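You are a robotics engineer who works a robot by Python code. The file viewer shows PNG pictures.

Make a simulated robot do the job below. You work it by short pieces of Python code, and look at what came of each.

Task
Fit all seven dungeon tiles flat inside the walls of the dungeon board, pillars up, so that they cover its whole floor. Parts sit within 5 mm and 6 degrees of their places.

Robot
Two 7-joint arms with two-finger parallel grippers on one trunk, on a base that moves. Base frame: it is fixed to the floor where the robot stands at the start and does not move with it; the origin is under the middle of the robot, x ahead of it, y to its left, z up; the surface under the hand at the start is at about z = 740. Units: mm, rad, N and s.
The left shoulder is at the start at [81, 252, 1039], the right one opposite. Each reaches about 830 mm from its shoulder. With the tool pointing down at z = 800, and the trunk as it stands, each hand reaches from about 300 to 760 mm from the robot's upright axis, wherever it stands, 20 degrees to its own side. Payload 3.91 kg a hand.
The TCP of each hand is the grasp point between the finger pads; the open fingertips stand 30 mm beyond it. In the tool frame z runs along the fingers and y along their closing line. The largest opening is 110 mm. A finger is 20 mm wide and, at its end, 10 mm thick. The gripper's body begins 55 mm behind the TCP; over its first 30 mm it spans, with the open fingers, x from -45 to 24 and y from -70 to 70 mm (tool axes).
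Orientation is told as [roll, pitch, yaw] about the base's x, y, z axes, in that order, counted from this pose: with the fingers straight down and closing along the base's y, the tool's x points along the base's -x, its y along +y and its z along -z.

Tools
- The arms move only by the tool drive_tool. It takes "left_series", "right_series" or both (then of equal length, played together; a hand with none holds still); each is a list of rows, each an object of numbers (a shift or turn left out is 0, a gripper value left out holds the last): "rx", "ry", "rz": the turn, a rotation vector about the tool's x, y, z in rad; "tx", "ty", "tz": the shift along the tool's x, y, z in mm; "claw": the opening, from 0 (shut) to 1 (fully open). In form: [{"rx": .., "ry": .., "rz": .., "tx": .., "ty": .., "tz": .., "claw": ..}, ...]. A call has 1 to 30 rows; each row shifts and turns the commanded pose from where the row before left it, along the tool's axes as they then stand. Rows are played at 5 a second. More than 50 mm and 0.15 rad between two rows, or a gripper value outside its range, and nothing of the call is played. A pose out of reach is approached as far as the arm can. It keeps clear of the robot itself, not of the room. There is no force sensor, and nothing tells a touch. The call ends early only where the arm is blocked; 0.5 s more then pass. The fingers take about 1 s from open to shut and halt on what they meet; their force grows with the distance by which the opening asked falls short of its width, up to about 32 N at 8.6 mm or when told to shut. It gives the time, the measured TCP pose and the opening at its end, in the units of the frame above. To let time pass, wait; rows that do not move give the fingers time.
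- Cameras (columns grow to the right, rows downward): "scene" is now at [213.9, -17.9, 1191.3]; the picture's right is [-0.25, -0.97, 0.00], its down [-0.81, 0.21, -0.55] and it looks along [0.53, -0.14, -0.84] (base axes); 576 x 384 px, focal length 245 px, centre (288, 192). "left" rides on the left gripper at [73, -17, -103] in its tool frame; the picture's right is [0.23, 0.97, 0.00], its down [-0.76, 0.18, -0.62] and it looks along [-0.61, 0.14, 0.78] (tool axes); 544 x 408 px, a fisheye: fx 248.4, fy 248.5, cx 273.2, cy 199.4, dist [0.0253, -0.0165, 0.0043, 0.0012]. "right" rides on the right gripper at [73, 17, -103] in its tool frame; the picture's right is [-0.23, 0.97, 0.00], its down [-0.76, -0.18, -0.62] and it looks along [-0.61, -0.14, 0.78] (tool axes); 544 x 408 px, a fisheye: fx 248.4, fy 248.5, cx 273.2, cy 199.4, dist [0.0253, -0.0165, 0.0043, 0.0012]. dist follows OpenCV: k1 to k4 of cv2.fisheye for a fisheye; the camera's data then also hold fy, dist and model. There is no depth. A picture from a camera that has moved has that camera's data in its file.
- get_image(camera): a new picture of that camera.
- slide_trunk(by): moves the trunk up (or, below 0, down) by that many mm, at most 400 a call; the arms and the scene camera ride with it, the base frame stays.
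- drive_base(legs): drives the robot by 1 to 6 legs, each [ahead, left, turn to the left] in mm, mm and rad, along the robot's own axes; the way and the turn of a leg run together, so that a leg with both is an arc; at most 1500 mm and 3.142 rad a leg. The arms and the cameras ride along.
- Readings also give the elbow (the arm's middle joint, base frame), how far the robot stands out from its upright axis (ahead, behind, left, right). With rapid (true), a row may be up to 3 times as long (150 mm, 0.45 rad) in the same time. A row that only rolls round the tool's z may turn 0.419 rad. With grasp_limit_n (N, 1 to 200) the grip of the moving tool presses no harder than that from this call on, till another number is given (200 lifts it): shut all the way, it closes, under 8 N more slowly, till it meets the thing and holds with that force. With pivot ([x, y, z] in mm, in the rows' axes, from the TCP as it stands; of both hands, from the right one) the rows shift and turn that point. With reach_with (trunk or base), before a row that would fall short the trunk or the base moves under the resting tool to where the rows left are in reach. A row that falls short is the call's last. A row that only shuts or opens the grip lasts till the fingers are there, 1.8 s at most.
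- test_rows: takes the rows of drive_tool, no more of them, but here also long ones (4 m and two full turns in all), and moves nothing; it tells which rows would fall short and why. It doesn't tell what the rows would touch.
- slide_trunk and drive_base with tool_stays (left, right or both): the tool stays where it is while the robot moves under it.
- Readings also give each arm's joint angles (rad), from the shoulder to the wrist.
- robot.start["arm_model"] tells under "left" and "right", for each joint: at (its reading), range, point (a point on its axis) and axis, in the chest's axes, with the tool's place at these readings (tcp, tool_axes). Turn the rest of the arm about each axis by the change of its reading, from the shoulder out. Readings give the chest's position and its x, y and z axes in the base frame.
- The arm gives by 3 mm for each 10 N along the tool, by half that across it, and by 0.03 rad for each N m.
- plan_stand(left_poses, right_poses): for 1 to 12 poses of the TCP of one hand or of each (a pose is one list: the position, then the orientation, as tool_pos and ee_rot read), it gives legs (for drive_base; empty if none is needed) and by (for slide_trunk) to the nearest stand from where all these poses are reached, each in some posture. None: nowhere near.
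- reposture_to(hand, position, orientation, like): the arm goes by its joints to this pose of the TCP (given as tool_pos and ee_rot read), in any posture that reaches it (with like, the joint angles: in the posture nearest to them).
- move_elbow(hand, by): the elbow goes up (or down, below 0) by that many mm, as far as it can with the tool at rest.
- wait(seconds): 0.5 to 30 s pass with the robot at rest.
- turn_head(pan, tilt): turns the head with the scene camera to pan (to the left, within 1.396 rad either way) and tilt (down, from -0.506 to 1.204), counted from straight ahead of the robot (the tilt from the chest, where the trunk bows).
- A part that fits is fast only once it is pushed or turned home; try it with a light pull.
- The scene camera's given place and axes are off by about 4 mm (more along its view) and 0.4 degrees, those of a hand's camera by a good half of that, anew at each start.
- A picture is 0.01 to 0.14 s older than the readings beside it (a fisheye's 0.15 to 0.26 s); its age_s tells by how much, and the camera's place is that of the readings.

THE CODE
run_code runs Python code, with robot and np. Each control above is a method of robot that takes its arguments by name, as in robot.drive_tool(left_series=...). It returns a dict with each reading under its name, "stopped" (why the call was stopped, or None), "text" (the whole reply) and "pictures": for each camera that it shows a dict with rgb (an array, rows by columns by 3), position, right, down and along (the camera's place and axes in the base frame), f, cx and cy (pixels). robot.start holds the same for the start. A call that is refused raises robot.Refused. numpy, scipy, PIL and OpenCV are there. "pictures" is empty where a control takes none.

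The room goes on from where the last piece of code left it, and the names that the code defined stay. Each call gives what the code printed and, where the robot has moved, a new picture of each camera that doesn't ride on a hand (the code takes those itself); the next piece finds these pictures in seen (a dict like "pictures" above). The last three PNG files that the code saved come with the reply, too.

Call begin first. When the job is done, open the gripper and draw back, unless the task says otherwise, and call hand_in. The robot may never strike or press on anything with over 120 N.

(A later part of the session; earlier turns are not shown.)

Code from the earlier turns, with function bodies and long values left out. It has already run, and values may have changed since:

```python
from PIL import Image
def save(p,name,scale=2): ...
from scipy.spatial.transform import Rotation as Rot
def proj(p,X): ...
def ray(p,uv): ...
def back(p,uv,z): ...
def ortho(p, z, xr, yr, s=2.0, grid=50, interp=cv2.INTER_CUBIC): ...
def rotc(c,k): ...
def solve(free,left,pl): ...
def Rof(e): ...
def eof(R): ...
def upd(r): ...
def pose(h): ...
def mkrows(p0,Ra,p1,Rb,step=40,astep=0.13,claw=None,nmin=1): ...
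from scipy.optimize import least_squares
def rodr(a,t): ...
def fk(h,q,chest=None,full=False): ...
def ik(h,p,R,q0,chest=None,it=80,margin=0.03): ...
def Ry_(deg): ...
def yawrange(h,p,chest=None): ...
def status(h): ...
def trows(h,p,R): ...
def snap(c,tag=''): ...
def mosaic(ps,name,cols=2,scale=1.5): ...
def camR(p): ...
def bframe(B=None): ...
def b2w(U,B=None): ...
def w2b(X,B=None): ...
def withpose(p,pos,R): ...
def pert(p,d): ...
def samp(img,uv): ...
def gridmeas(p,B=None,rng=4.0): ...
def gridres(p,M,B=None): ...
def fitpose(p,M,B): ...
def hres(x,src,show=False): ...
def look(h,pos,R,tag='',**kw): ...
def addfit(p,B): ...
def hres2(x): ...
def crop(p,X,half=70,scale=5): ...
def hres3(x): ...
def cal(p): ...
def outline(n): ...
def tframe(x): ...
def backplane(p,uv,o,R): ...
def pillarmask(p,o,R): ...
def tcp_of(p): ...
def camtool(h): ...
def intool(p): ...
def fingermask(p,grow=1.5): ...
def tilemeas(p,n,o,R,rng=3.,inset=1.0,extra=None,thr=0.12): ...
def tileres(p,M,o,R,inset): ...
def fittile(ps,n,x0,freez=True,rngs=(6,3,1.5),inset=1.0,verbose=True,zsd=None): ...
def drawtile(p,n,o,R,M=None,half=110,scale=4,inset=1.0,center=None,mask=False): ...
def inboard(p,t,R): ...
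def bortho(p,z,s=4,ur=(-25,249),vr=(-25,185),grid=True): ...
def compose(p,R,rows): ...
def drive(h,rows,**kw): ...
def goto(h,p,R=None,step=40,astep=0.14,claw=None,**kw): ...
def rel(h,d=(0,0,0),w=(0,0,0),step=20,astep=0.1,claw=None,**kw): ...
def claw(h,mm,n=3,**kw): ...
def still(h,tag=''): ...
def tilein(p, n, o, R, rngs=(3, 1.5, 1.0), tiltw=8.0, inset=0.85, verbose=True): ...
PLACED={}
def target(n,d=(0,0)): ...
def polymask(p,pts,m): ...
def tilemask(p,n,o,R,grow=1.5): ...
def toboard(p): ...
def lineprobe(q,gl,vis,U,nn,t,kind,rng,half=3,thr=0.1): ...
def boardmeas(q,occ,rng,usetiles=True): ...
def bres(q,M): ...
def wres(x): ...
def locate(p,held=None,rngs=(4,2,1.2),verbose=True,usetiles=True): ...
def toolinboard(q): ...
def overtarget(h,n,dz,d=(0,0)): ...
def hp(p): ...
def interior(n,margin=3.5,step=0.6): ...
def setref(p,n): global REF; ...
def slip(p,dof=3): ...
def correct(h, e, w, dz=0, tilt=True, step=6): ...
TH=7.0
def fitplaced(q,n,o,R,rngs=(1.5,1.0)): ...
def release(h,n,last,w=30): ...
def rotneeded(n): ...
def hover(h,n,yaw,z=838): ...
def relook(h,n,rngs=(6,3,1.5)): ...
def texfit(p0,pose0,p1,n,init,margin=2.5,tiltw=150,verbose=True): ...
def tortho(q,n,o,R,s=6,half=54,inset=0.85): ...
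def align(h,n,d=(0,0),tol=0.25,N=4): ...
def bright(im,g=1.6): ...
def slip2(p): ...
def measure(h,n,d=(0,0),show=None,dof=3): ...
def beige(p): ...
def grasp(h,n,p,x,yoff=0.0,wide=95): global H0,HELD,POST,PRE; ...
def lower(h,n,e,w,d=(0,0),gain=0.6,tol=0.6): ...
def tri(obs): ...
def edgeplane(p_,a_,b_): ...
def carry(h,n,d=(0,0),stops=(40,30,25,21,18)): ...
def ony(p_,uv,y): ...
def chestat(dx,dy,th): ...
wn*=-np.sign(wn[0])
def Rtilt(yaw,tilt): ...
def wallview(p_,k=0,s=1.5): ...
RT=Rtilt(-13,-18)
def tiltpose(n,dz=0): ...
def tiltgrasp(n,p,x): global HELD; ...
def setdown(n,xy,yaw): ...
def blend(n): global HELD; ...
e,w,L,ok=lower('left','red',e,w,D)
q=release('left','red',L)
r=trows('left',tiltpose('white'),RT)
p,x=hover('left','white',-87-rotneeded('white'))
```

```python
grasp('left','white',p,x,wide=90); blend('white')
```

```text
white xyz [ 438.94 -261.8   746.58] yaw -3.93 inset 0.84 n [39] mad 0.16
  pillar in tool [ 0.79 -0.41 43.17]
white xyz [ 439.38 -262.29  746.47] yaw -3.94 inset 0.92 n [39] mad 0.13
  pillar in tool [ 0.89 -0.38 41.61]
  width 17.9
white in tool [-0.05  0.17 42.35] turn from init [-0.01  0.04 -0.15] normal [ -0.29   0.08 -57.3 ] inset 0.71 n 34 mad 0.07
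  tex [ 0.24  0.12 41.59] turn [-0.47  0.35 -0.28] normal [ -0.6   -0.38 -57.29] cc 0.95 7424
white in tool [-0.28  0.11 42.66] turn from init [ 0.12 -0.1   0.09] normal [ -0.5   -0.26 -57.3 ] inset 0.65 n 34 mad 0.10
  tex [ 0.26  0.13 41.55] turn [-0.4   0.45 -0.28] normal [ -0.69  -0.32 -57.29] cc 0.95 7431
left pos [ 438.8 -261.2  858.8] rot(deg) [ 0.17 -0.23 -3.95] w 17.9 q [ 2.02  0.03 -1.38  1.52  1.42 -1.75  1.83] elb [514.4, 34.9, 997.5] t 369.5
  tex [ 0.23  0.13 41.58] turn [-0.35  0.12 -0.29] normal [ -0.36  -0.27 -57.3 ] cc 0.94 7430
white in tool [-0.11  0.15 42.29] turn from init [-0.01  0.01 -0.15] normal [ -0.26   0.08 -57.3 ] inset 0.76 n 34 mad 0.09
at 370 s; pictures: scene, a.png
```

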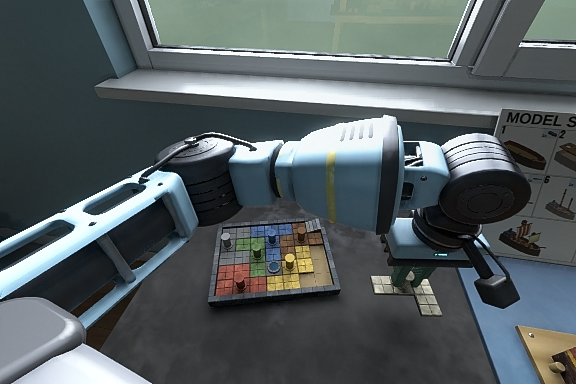

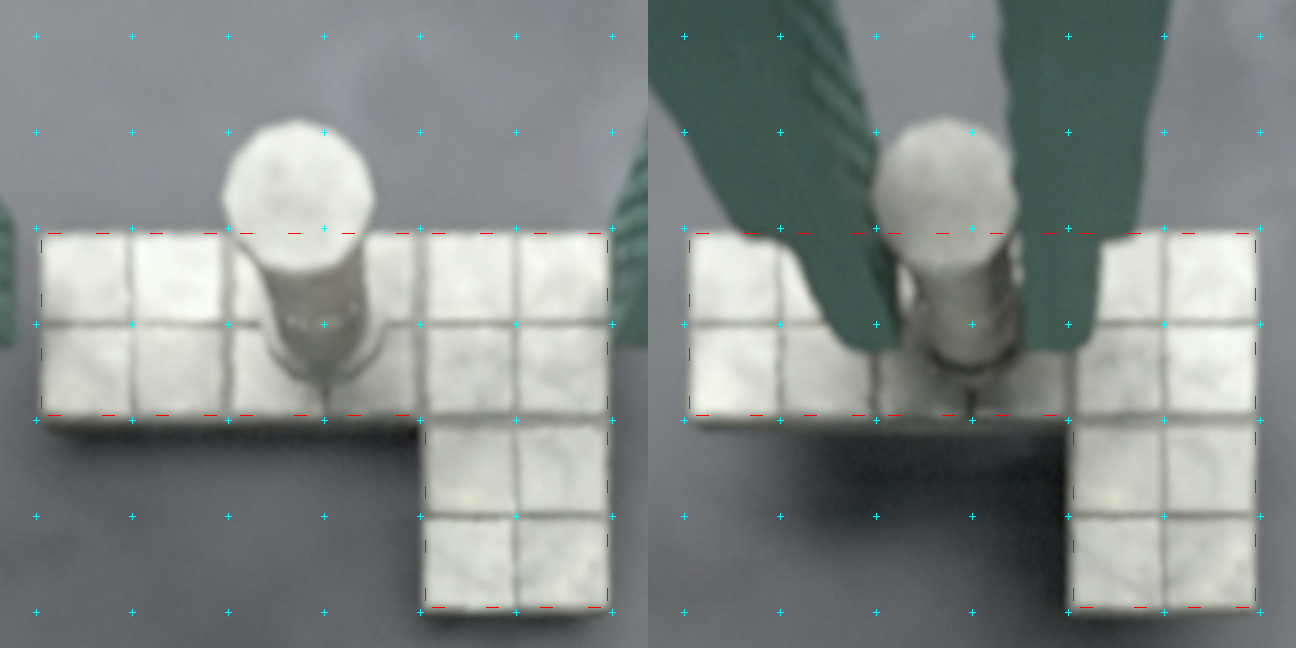

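```python
D=(0.1,0.4)
e,w,L=carry('left','white',D,stops=(36,27,22,18))
```

```text
goal [ 520.89 -144.67  858.41] [ -0.15  -0.33 -87.25]
  loc [-0.58  0.33 -1.31] [-0.05 -0.17 -0.13] {'g': 1, 'wi': 12, 'wo': 9, 't': 16} mad 0.04
  white: to go [ -0.18  -0.3  -61.38] turn [0.01 0.14 0.01] | slip [0.19 0.34] (0.12 deg) cc 0.93
  loc [-0.79  0.43 -0.4 ] [ 0.19 -0.31 -0.14] {'g': 0, 'wi': 12, 'wo': 9, 't': 17} mad 0.04
  white: to go [ -0.29   0.76 -35.86] turn [-0.17  0.17  0.02] | slip [0.17 0.33] (0.12 deg) cc 0.93
  loc [-0.94 -0.64 -0.66] [ 0.   -0.24 -0.13] {'g': 0, 'wi': 12, 'wo': 10, 't': 16} mad 0.04
  white: to go [  0.29   0.09 -26.7 ] turn [-0.03  0.12  0.02] | slip [0.17 0.32] (0.11 deg) cc 0.93
  loc [-0.78 -0.29 -1.  ] [ 0.05 -0.22 -0.22] {'g': 0, 'wi': 10, 'wo': 12, 't': 15} mad 0.04
  white: to go [  0.12   0.11 -22.13] turn [-0.06  0.17  0.06] | slip [0.17 0.31] (0.11 deg) cc 0.93
  loc [-0.59 -0.07 -1.34] [ 0.01 -0.19 -0.16] {'g': 0, 'wi': 10, 'wo': 11, 't': 15} mad 0.04
  white: to go [ -0.01   0.07 -18.01] turn [-0.02  0.11  0.03] | slip [0.17 0.31] (0.11 deg) cc 0.93
left pos [ 521.8 -144.7  815.1] rot(deg) [ -0.11  -0.23 -87.2 ] w 17.9 q [ 1.97  0.43 -1.44  1.76  1.41 -1.65  0.23] elb [549.0, 161.1, 985.5] t 377.9
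at 378 s; pictures: scene, a.png
```

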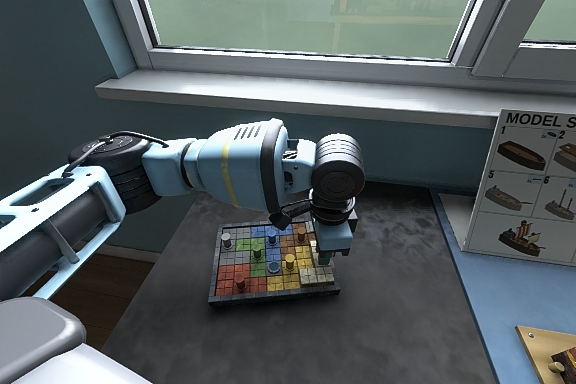

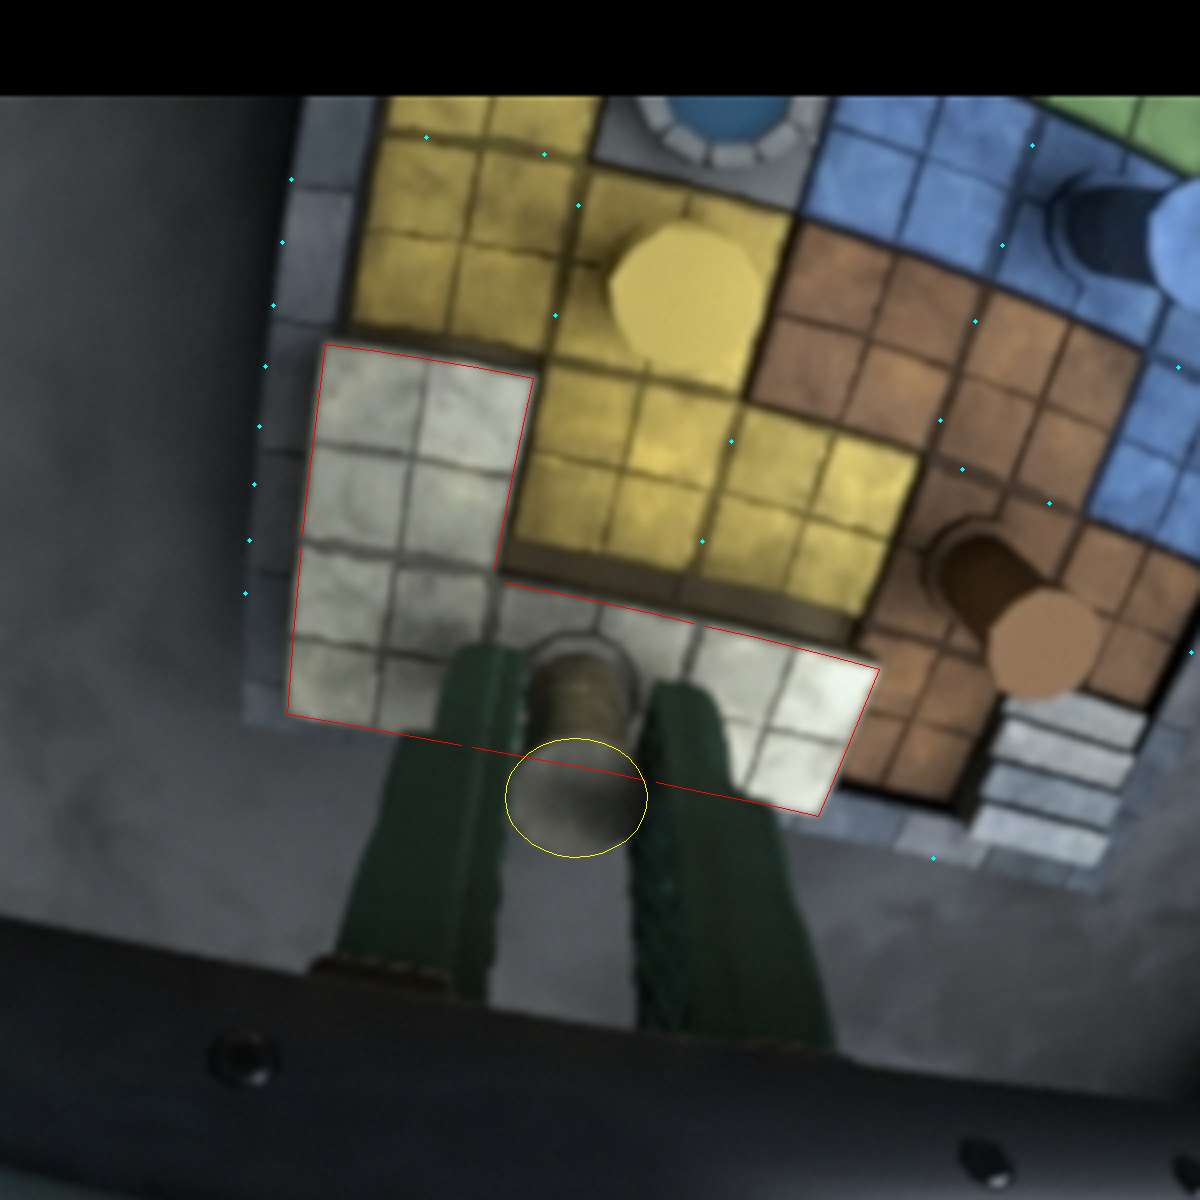

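```python
e,w,L,ok=lower('left','white',e,w,D); print(ok)
```

```text
loc [-0.41 -0.1  -0.24] [ 0.04 -0.12 -0.14] {'g': 0, 'wi': 11, 'wo': 11, 't': 15} mad 0.04
  white: to go [ -0.03   0.01 -15.24] turn [-0.02  0.13  0.04] | slip [0.18 0.31] (0.12 deg) cc 0.93
  loc [-0.65  0.4  -0.91] [ 0.04 -0.17 -0.14] {'g': 0, 'wi': 12, 'wo': 11, 't': 15} mad 0.03
  white: to go [ -0.08   0.04 -14.16] turn [0.01 0.13 0.01] | slip [0.18 0.3 ] (0.12 deg) cc 0.92
  loc [-0.81 -0.63 -0.69] [ 0.03 -0.28 -0.06] {'g': 0, 'wi': 13, 'wo': 11, 't': 15} mad 0.03
  white: to go [ -0.06  -0.   -10.64] turn [-0.03  0.09  0.01] | slip [0.17 0.3 ] (0.12 deg) cc 0.92
  loc [ 0.09 -0.63 -0.33] [ 0.15 -0.19 -0.18] {'g': 0, 'wi': 11, 'wo': 12, 't': 15} mad 0.03
  white: to go [-0.05 -0.06 -8.43] turn [-0.02  0.12  0.  ] | slip [0.17 0.31] (0.11 deg) cc 0.93
  loc [-0.53  0.45 -1.47] [ 0.15 -0.2  -0.09] {'g': 0, 'wi': 11, 'wo': 11, 't': 12} mad 0.03
  white: to go [-0.11  0.12 -3.92] turn [-0.19  0.1   0.02] | slip [0.16 0.3 ] (0.11 deg) cc 0.93
  loc [-0.2  -0.45 -1.16] [ 0.2  -0.24 -0.13] {'g': 0, 'wi': 10, 'wo': 11, 't': 13} mad 0.04
  white: to go [-0.18  0.09 -0.06] turn [-0.21  0.04  0.01] | slip [0.19 0.36] (0.12 deg) cc 0.93
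left pos [ 521.6 -144.4  797.2] rot(deg) [ -0.11  -0.17 -87.09] w 17.9 q [ 1.94  0.43 -1.46  1.75  1.38 -1.62  0.23] elb [546.8, 163.9, 974.6] t 383.9
True
at 384 s; pictures: scene, a.png
```

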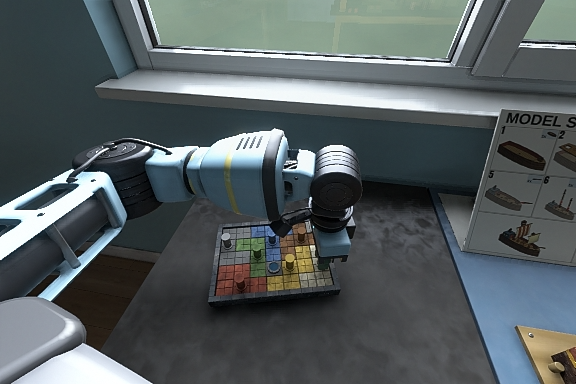

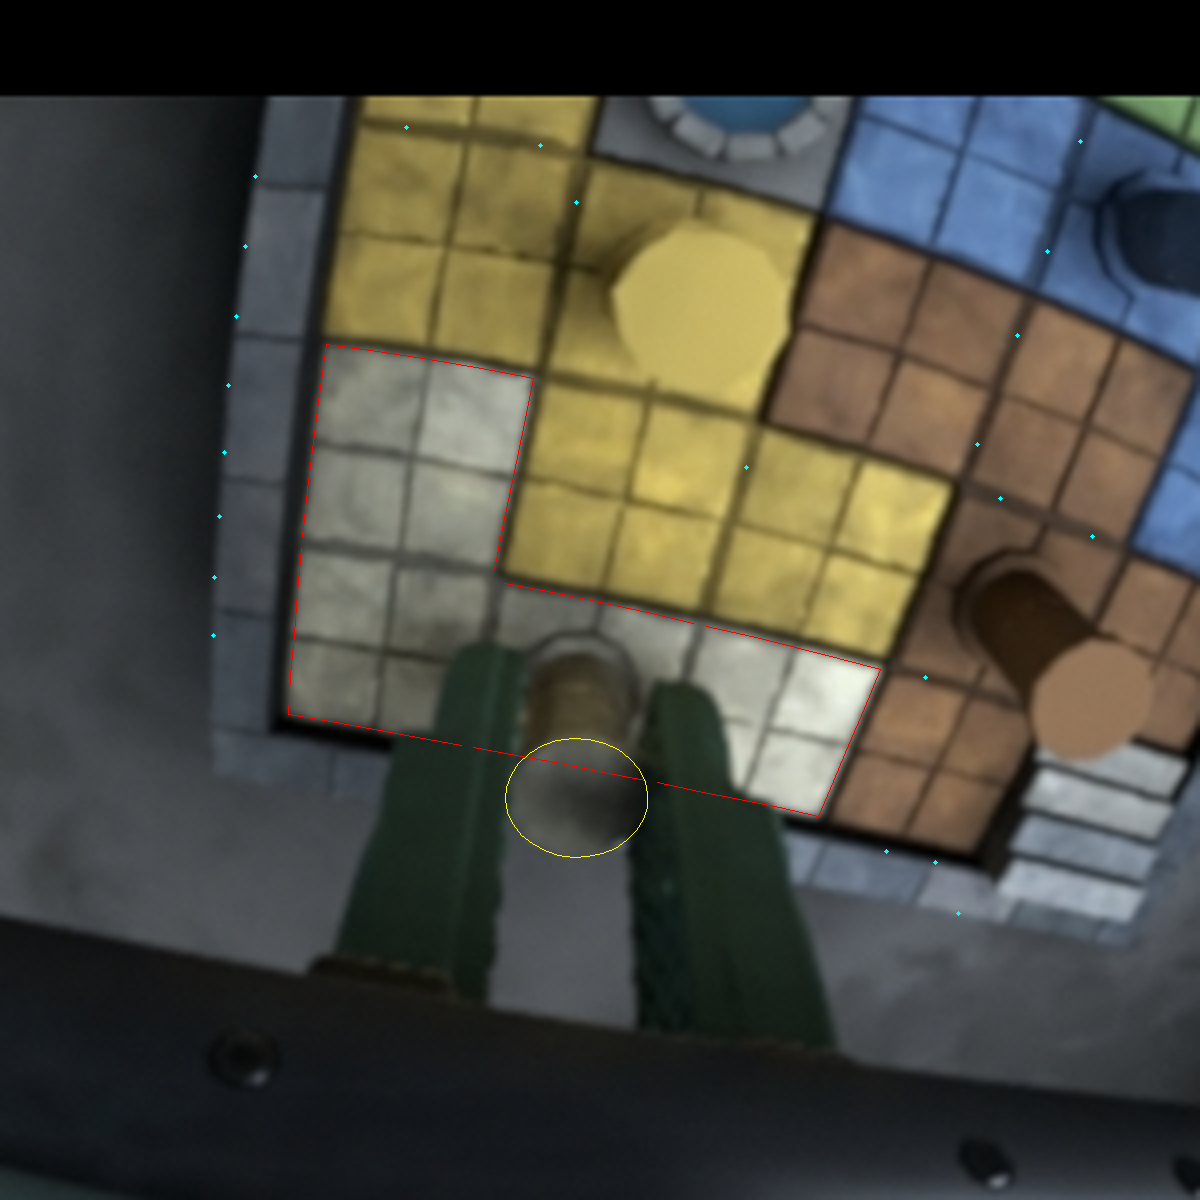

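```python
q=release('left','white',L)
goto('left',[525,-100,880],-87,claw=1.0)
FQ=[]
for pos,yaw in[([545,-30,875],-87),([510,-50,875],0),([570,-50,875],-177)]:
    goto('left',pos,yaw); p=still('left'); q,M=locate(p,usetiles=False); FQ.append(q)
for n in PLACED:
    o,R=PLACED[n]; x=np.r_[o,np.arctan2(R[1,0],R[0,0])+np.pi/2,0,0,0.85]
    for rng in(1.5,1.0):
        Ms=[tilemeas(q,n,*tframe(x[:6]),rng=rng,inset=x[6]) for q in FQ]
        s=least_squares(lambda x:np.r_[np.concatenate([tileres(q,M,*tframe(x[:6]),x[6]) for q,M in zip(FQ,Ms)]),(x[6]-.85)],x,loss='cauchy',f_scale=0.25,x_scale=[1,1,1,.02,.02,.02,1]); x=s.x
    oo,RR=tframe(x[:6]); og,Rg=target(n); print(n,'off mm',oo-og,'tilt/turn deg',np.degrees(Rot.from_matrix(RR@Rg.T).as_rotvec()),[len(M) for M in Ms])
Image.fromarray(bright(bortho(FQ[1],TH,grid=False),1.2)).save('a.png'); mosaic(FQ,'b.png',2,1.3)
```

```text
loc [-2.03 -0.36 -0.9 ] [ 0.13 -0.21 -0.06] {'g': 0, 'wi': 17, 'wo': 18, 't': 0} mad 0.03
  white lies off by [0.63 0.49 0.  ] 0.01 deg n 46
  loc [ 1.06  1.19 -0.36] [-0.27  0.19  0.05] {'g': 0, 'wi': 28, 'wo': 25, 't': 0} mad 0.04
  loc [ 0.6   0.35 -0.06] [-0.02 -0.19 -0.02] {'g': 0, 'wi': 27, 'wo': 30, 't': 0} mad 0.04
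  loc [ 0.27 -1.04 -0.3 ] [ 0.15 -0.02 -0.1 ] {'g': 0, 'wi': 25, 'wo': 37, 't': 0} mad 0.05
gray off mm [-0.13  0.11  1.76] tilt/turn deg [0.26 1.11 0.11] [56, 43, 46]
green off mm [-0.05 -0.09  0.6 ] tilt/turn deg [-0.1   0.25 -0.14] [46, 43, 43]
blue off mm [0.15 0.4  0.99] tilt/turn deg [ 0.27 -0.24  0.1 ] [51, 55, 43]
brown off mm [0.07 0.7  1.53] tilt/turn deg [-0.22 -1.73  0.09] [38, 37, 41]
yellow off mm [0.03 0.31 1.09] tilt/turn deg [-0.33  0.65  0.63] [50, 54, 48]
red off mm [0.06 0.47 1.7 ] tilt/turn deg [-1.5   0.41 -0.03] [46, 52, 25]
white off mm [0.14 0.74 1.35] tilt/turn deg [-0.87 -0.71  0.04] [33, 33, 29]
at 400 s; pictures: scene, a.png, b.png
```

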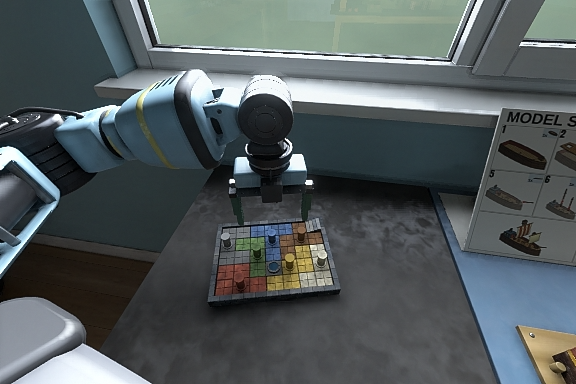

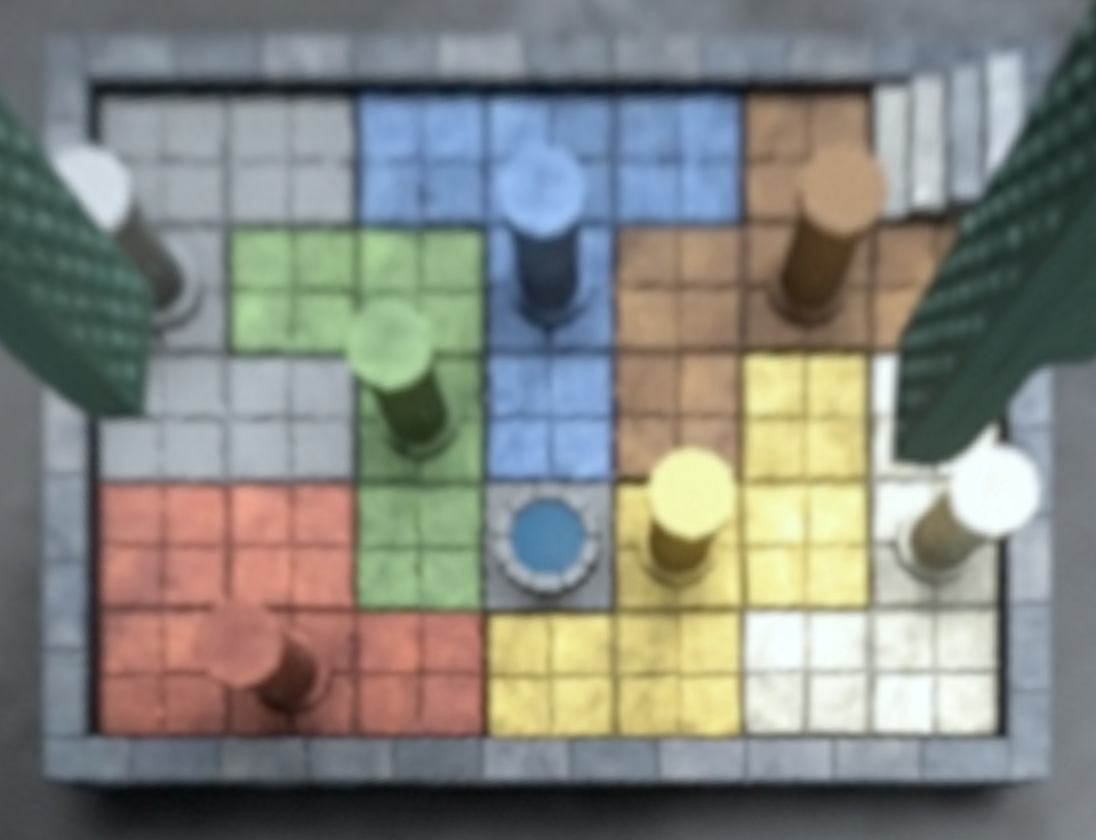

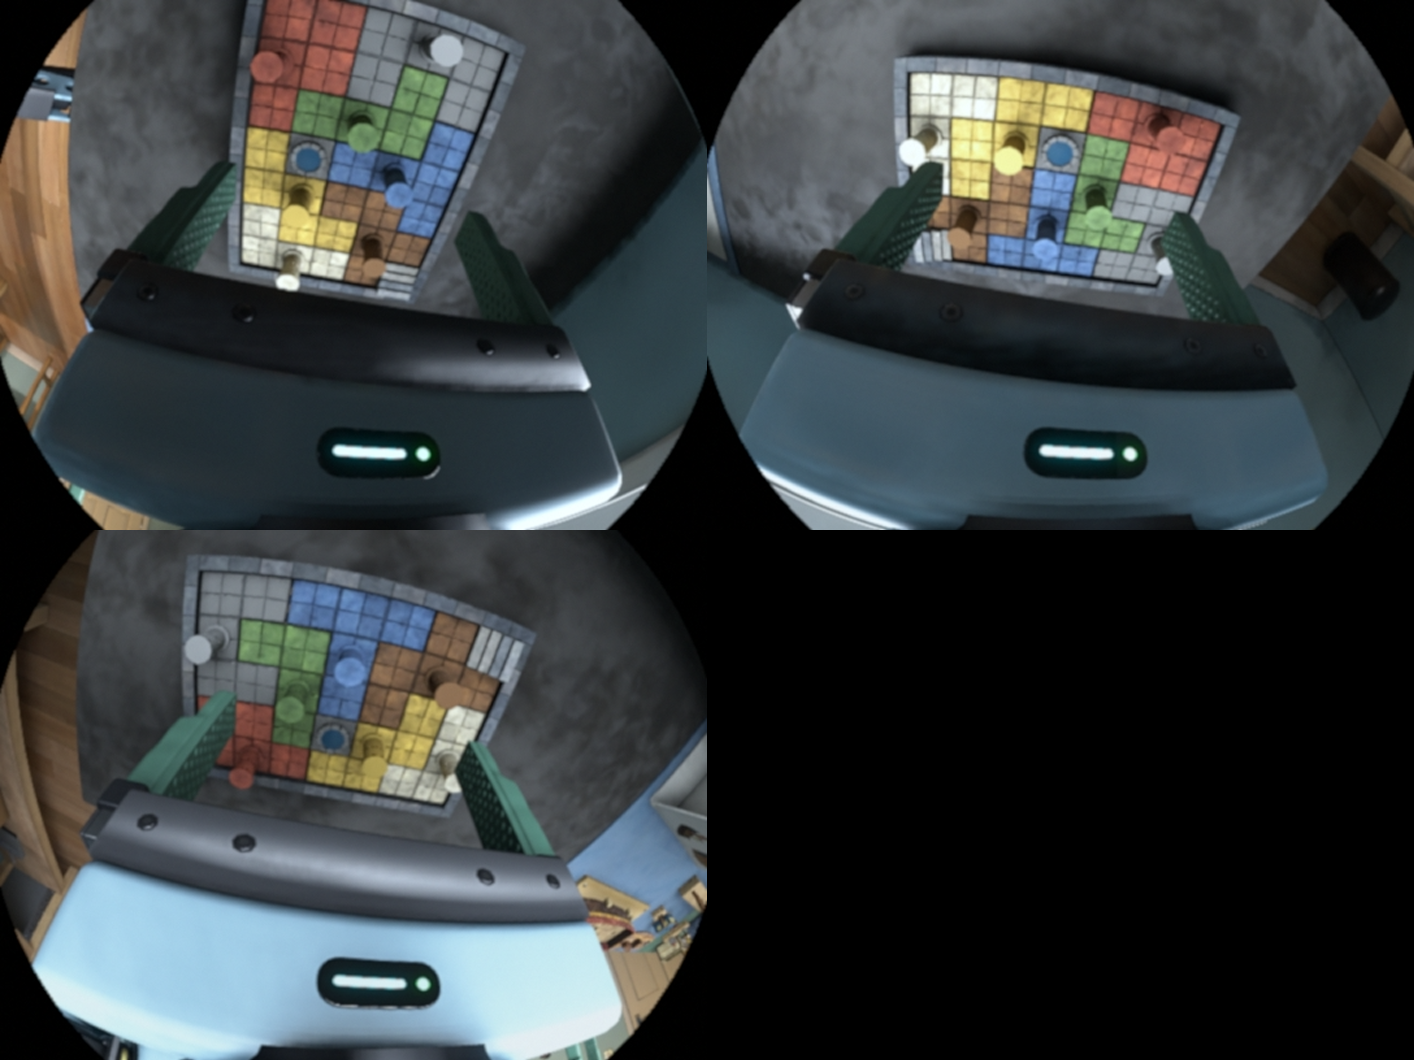

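```python
Rv=Rtilt(-87,-28)
goto('left',[560,20,880],-110); r=trows('left',[545,70,850],Rv); print(r['text'])
if 'every row' in r['text']:
    goto('left',[545,70,850],Rv); p=still('left')
    im=crop(p,b2w([100,80,7]),140,4); Image.fromarray(np.ascontiguousarray(bright(im,1.2)[::-1,::-1])).save('a.png')
goto('left',[545,110,950],-60); goto('left',[500,220,1000],-25,claw=1.0); upd(robot.wait(seconds=1))
status('left'); status('right')
upd(robot.turn_head(pan=0.15,tilt=0.9)); sc=snap('scene'); save(sc,'b.png')
```

```text
every row is in reach
left pos [500.8 219.6 998.9] rot(deg) [  0.17   0.   -25.27] w 110.0 q [ 2.23  1.53 -1.06  2.29  1.97 -1.99  0.85] elb [396.3, 475.9, 1051.5] t 408.3
right pos [ 240.5 -519.3 1000. ] rot(deg) [ -0.29   0.17 -25.21] w 109.8 q [ 2.26  1.31 -1.17  2.07  1.84 -1.99  0.82] elb [-25.5, -595.4, 1056.8] t 408.3
at 409 s; pictures: scene, a.png, b.png
```

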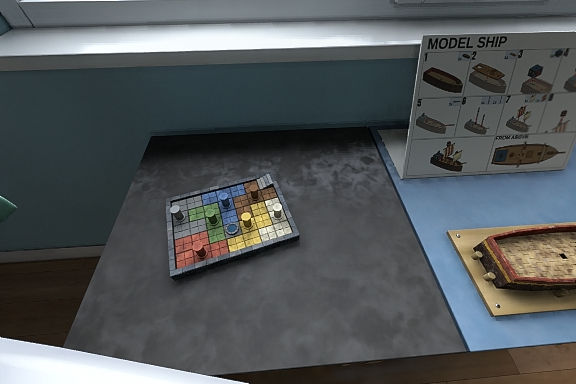

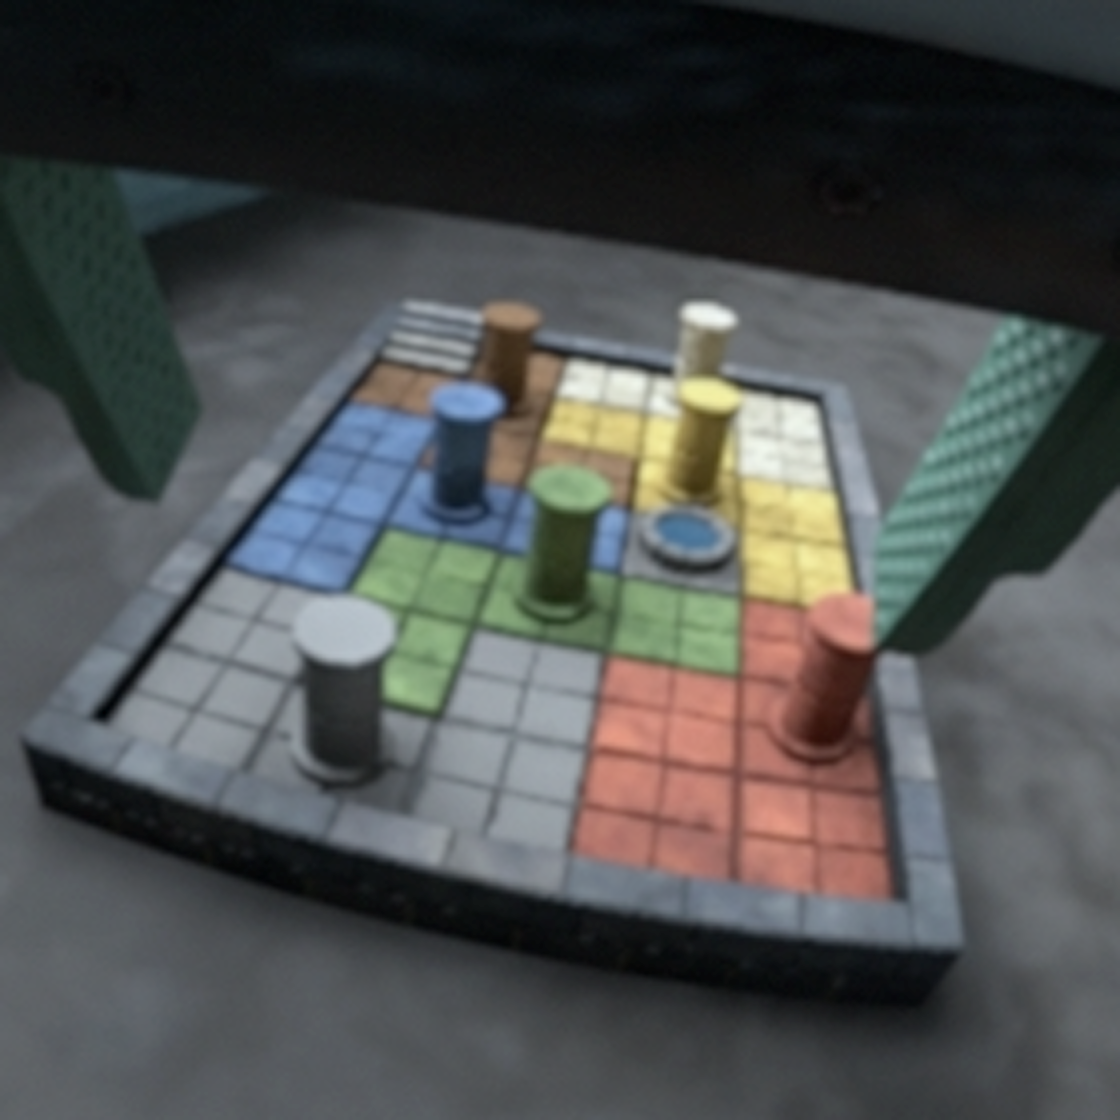

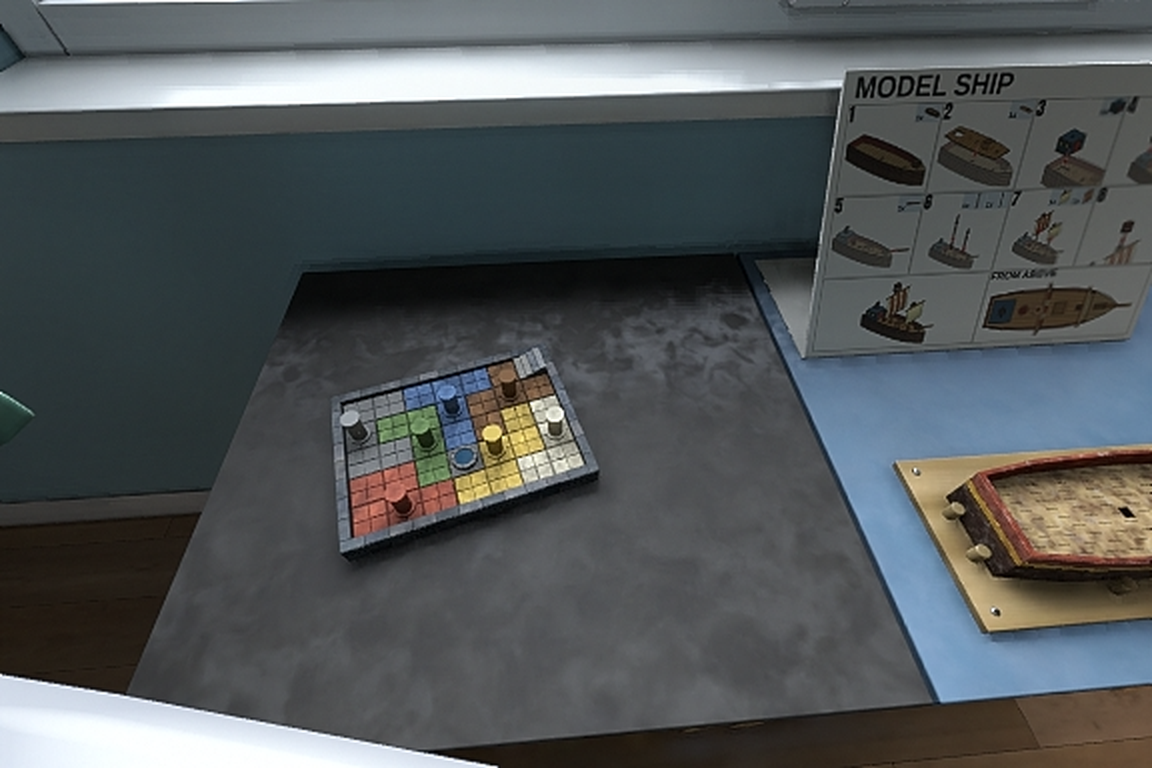

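Request:
hand_in()

```text
Handed in.
```

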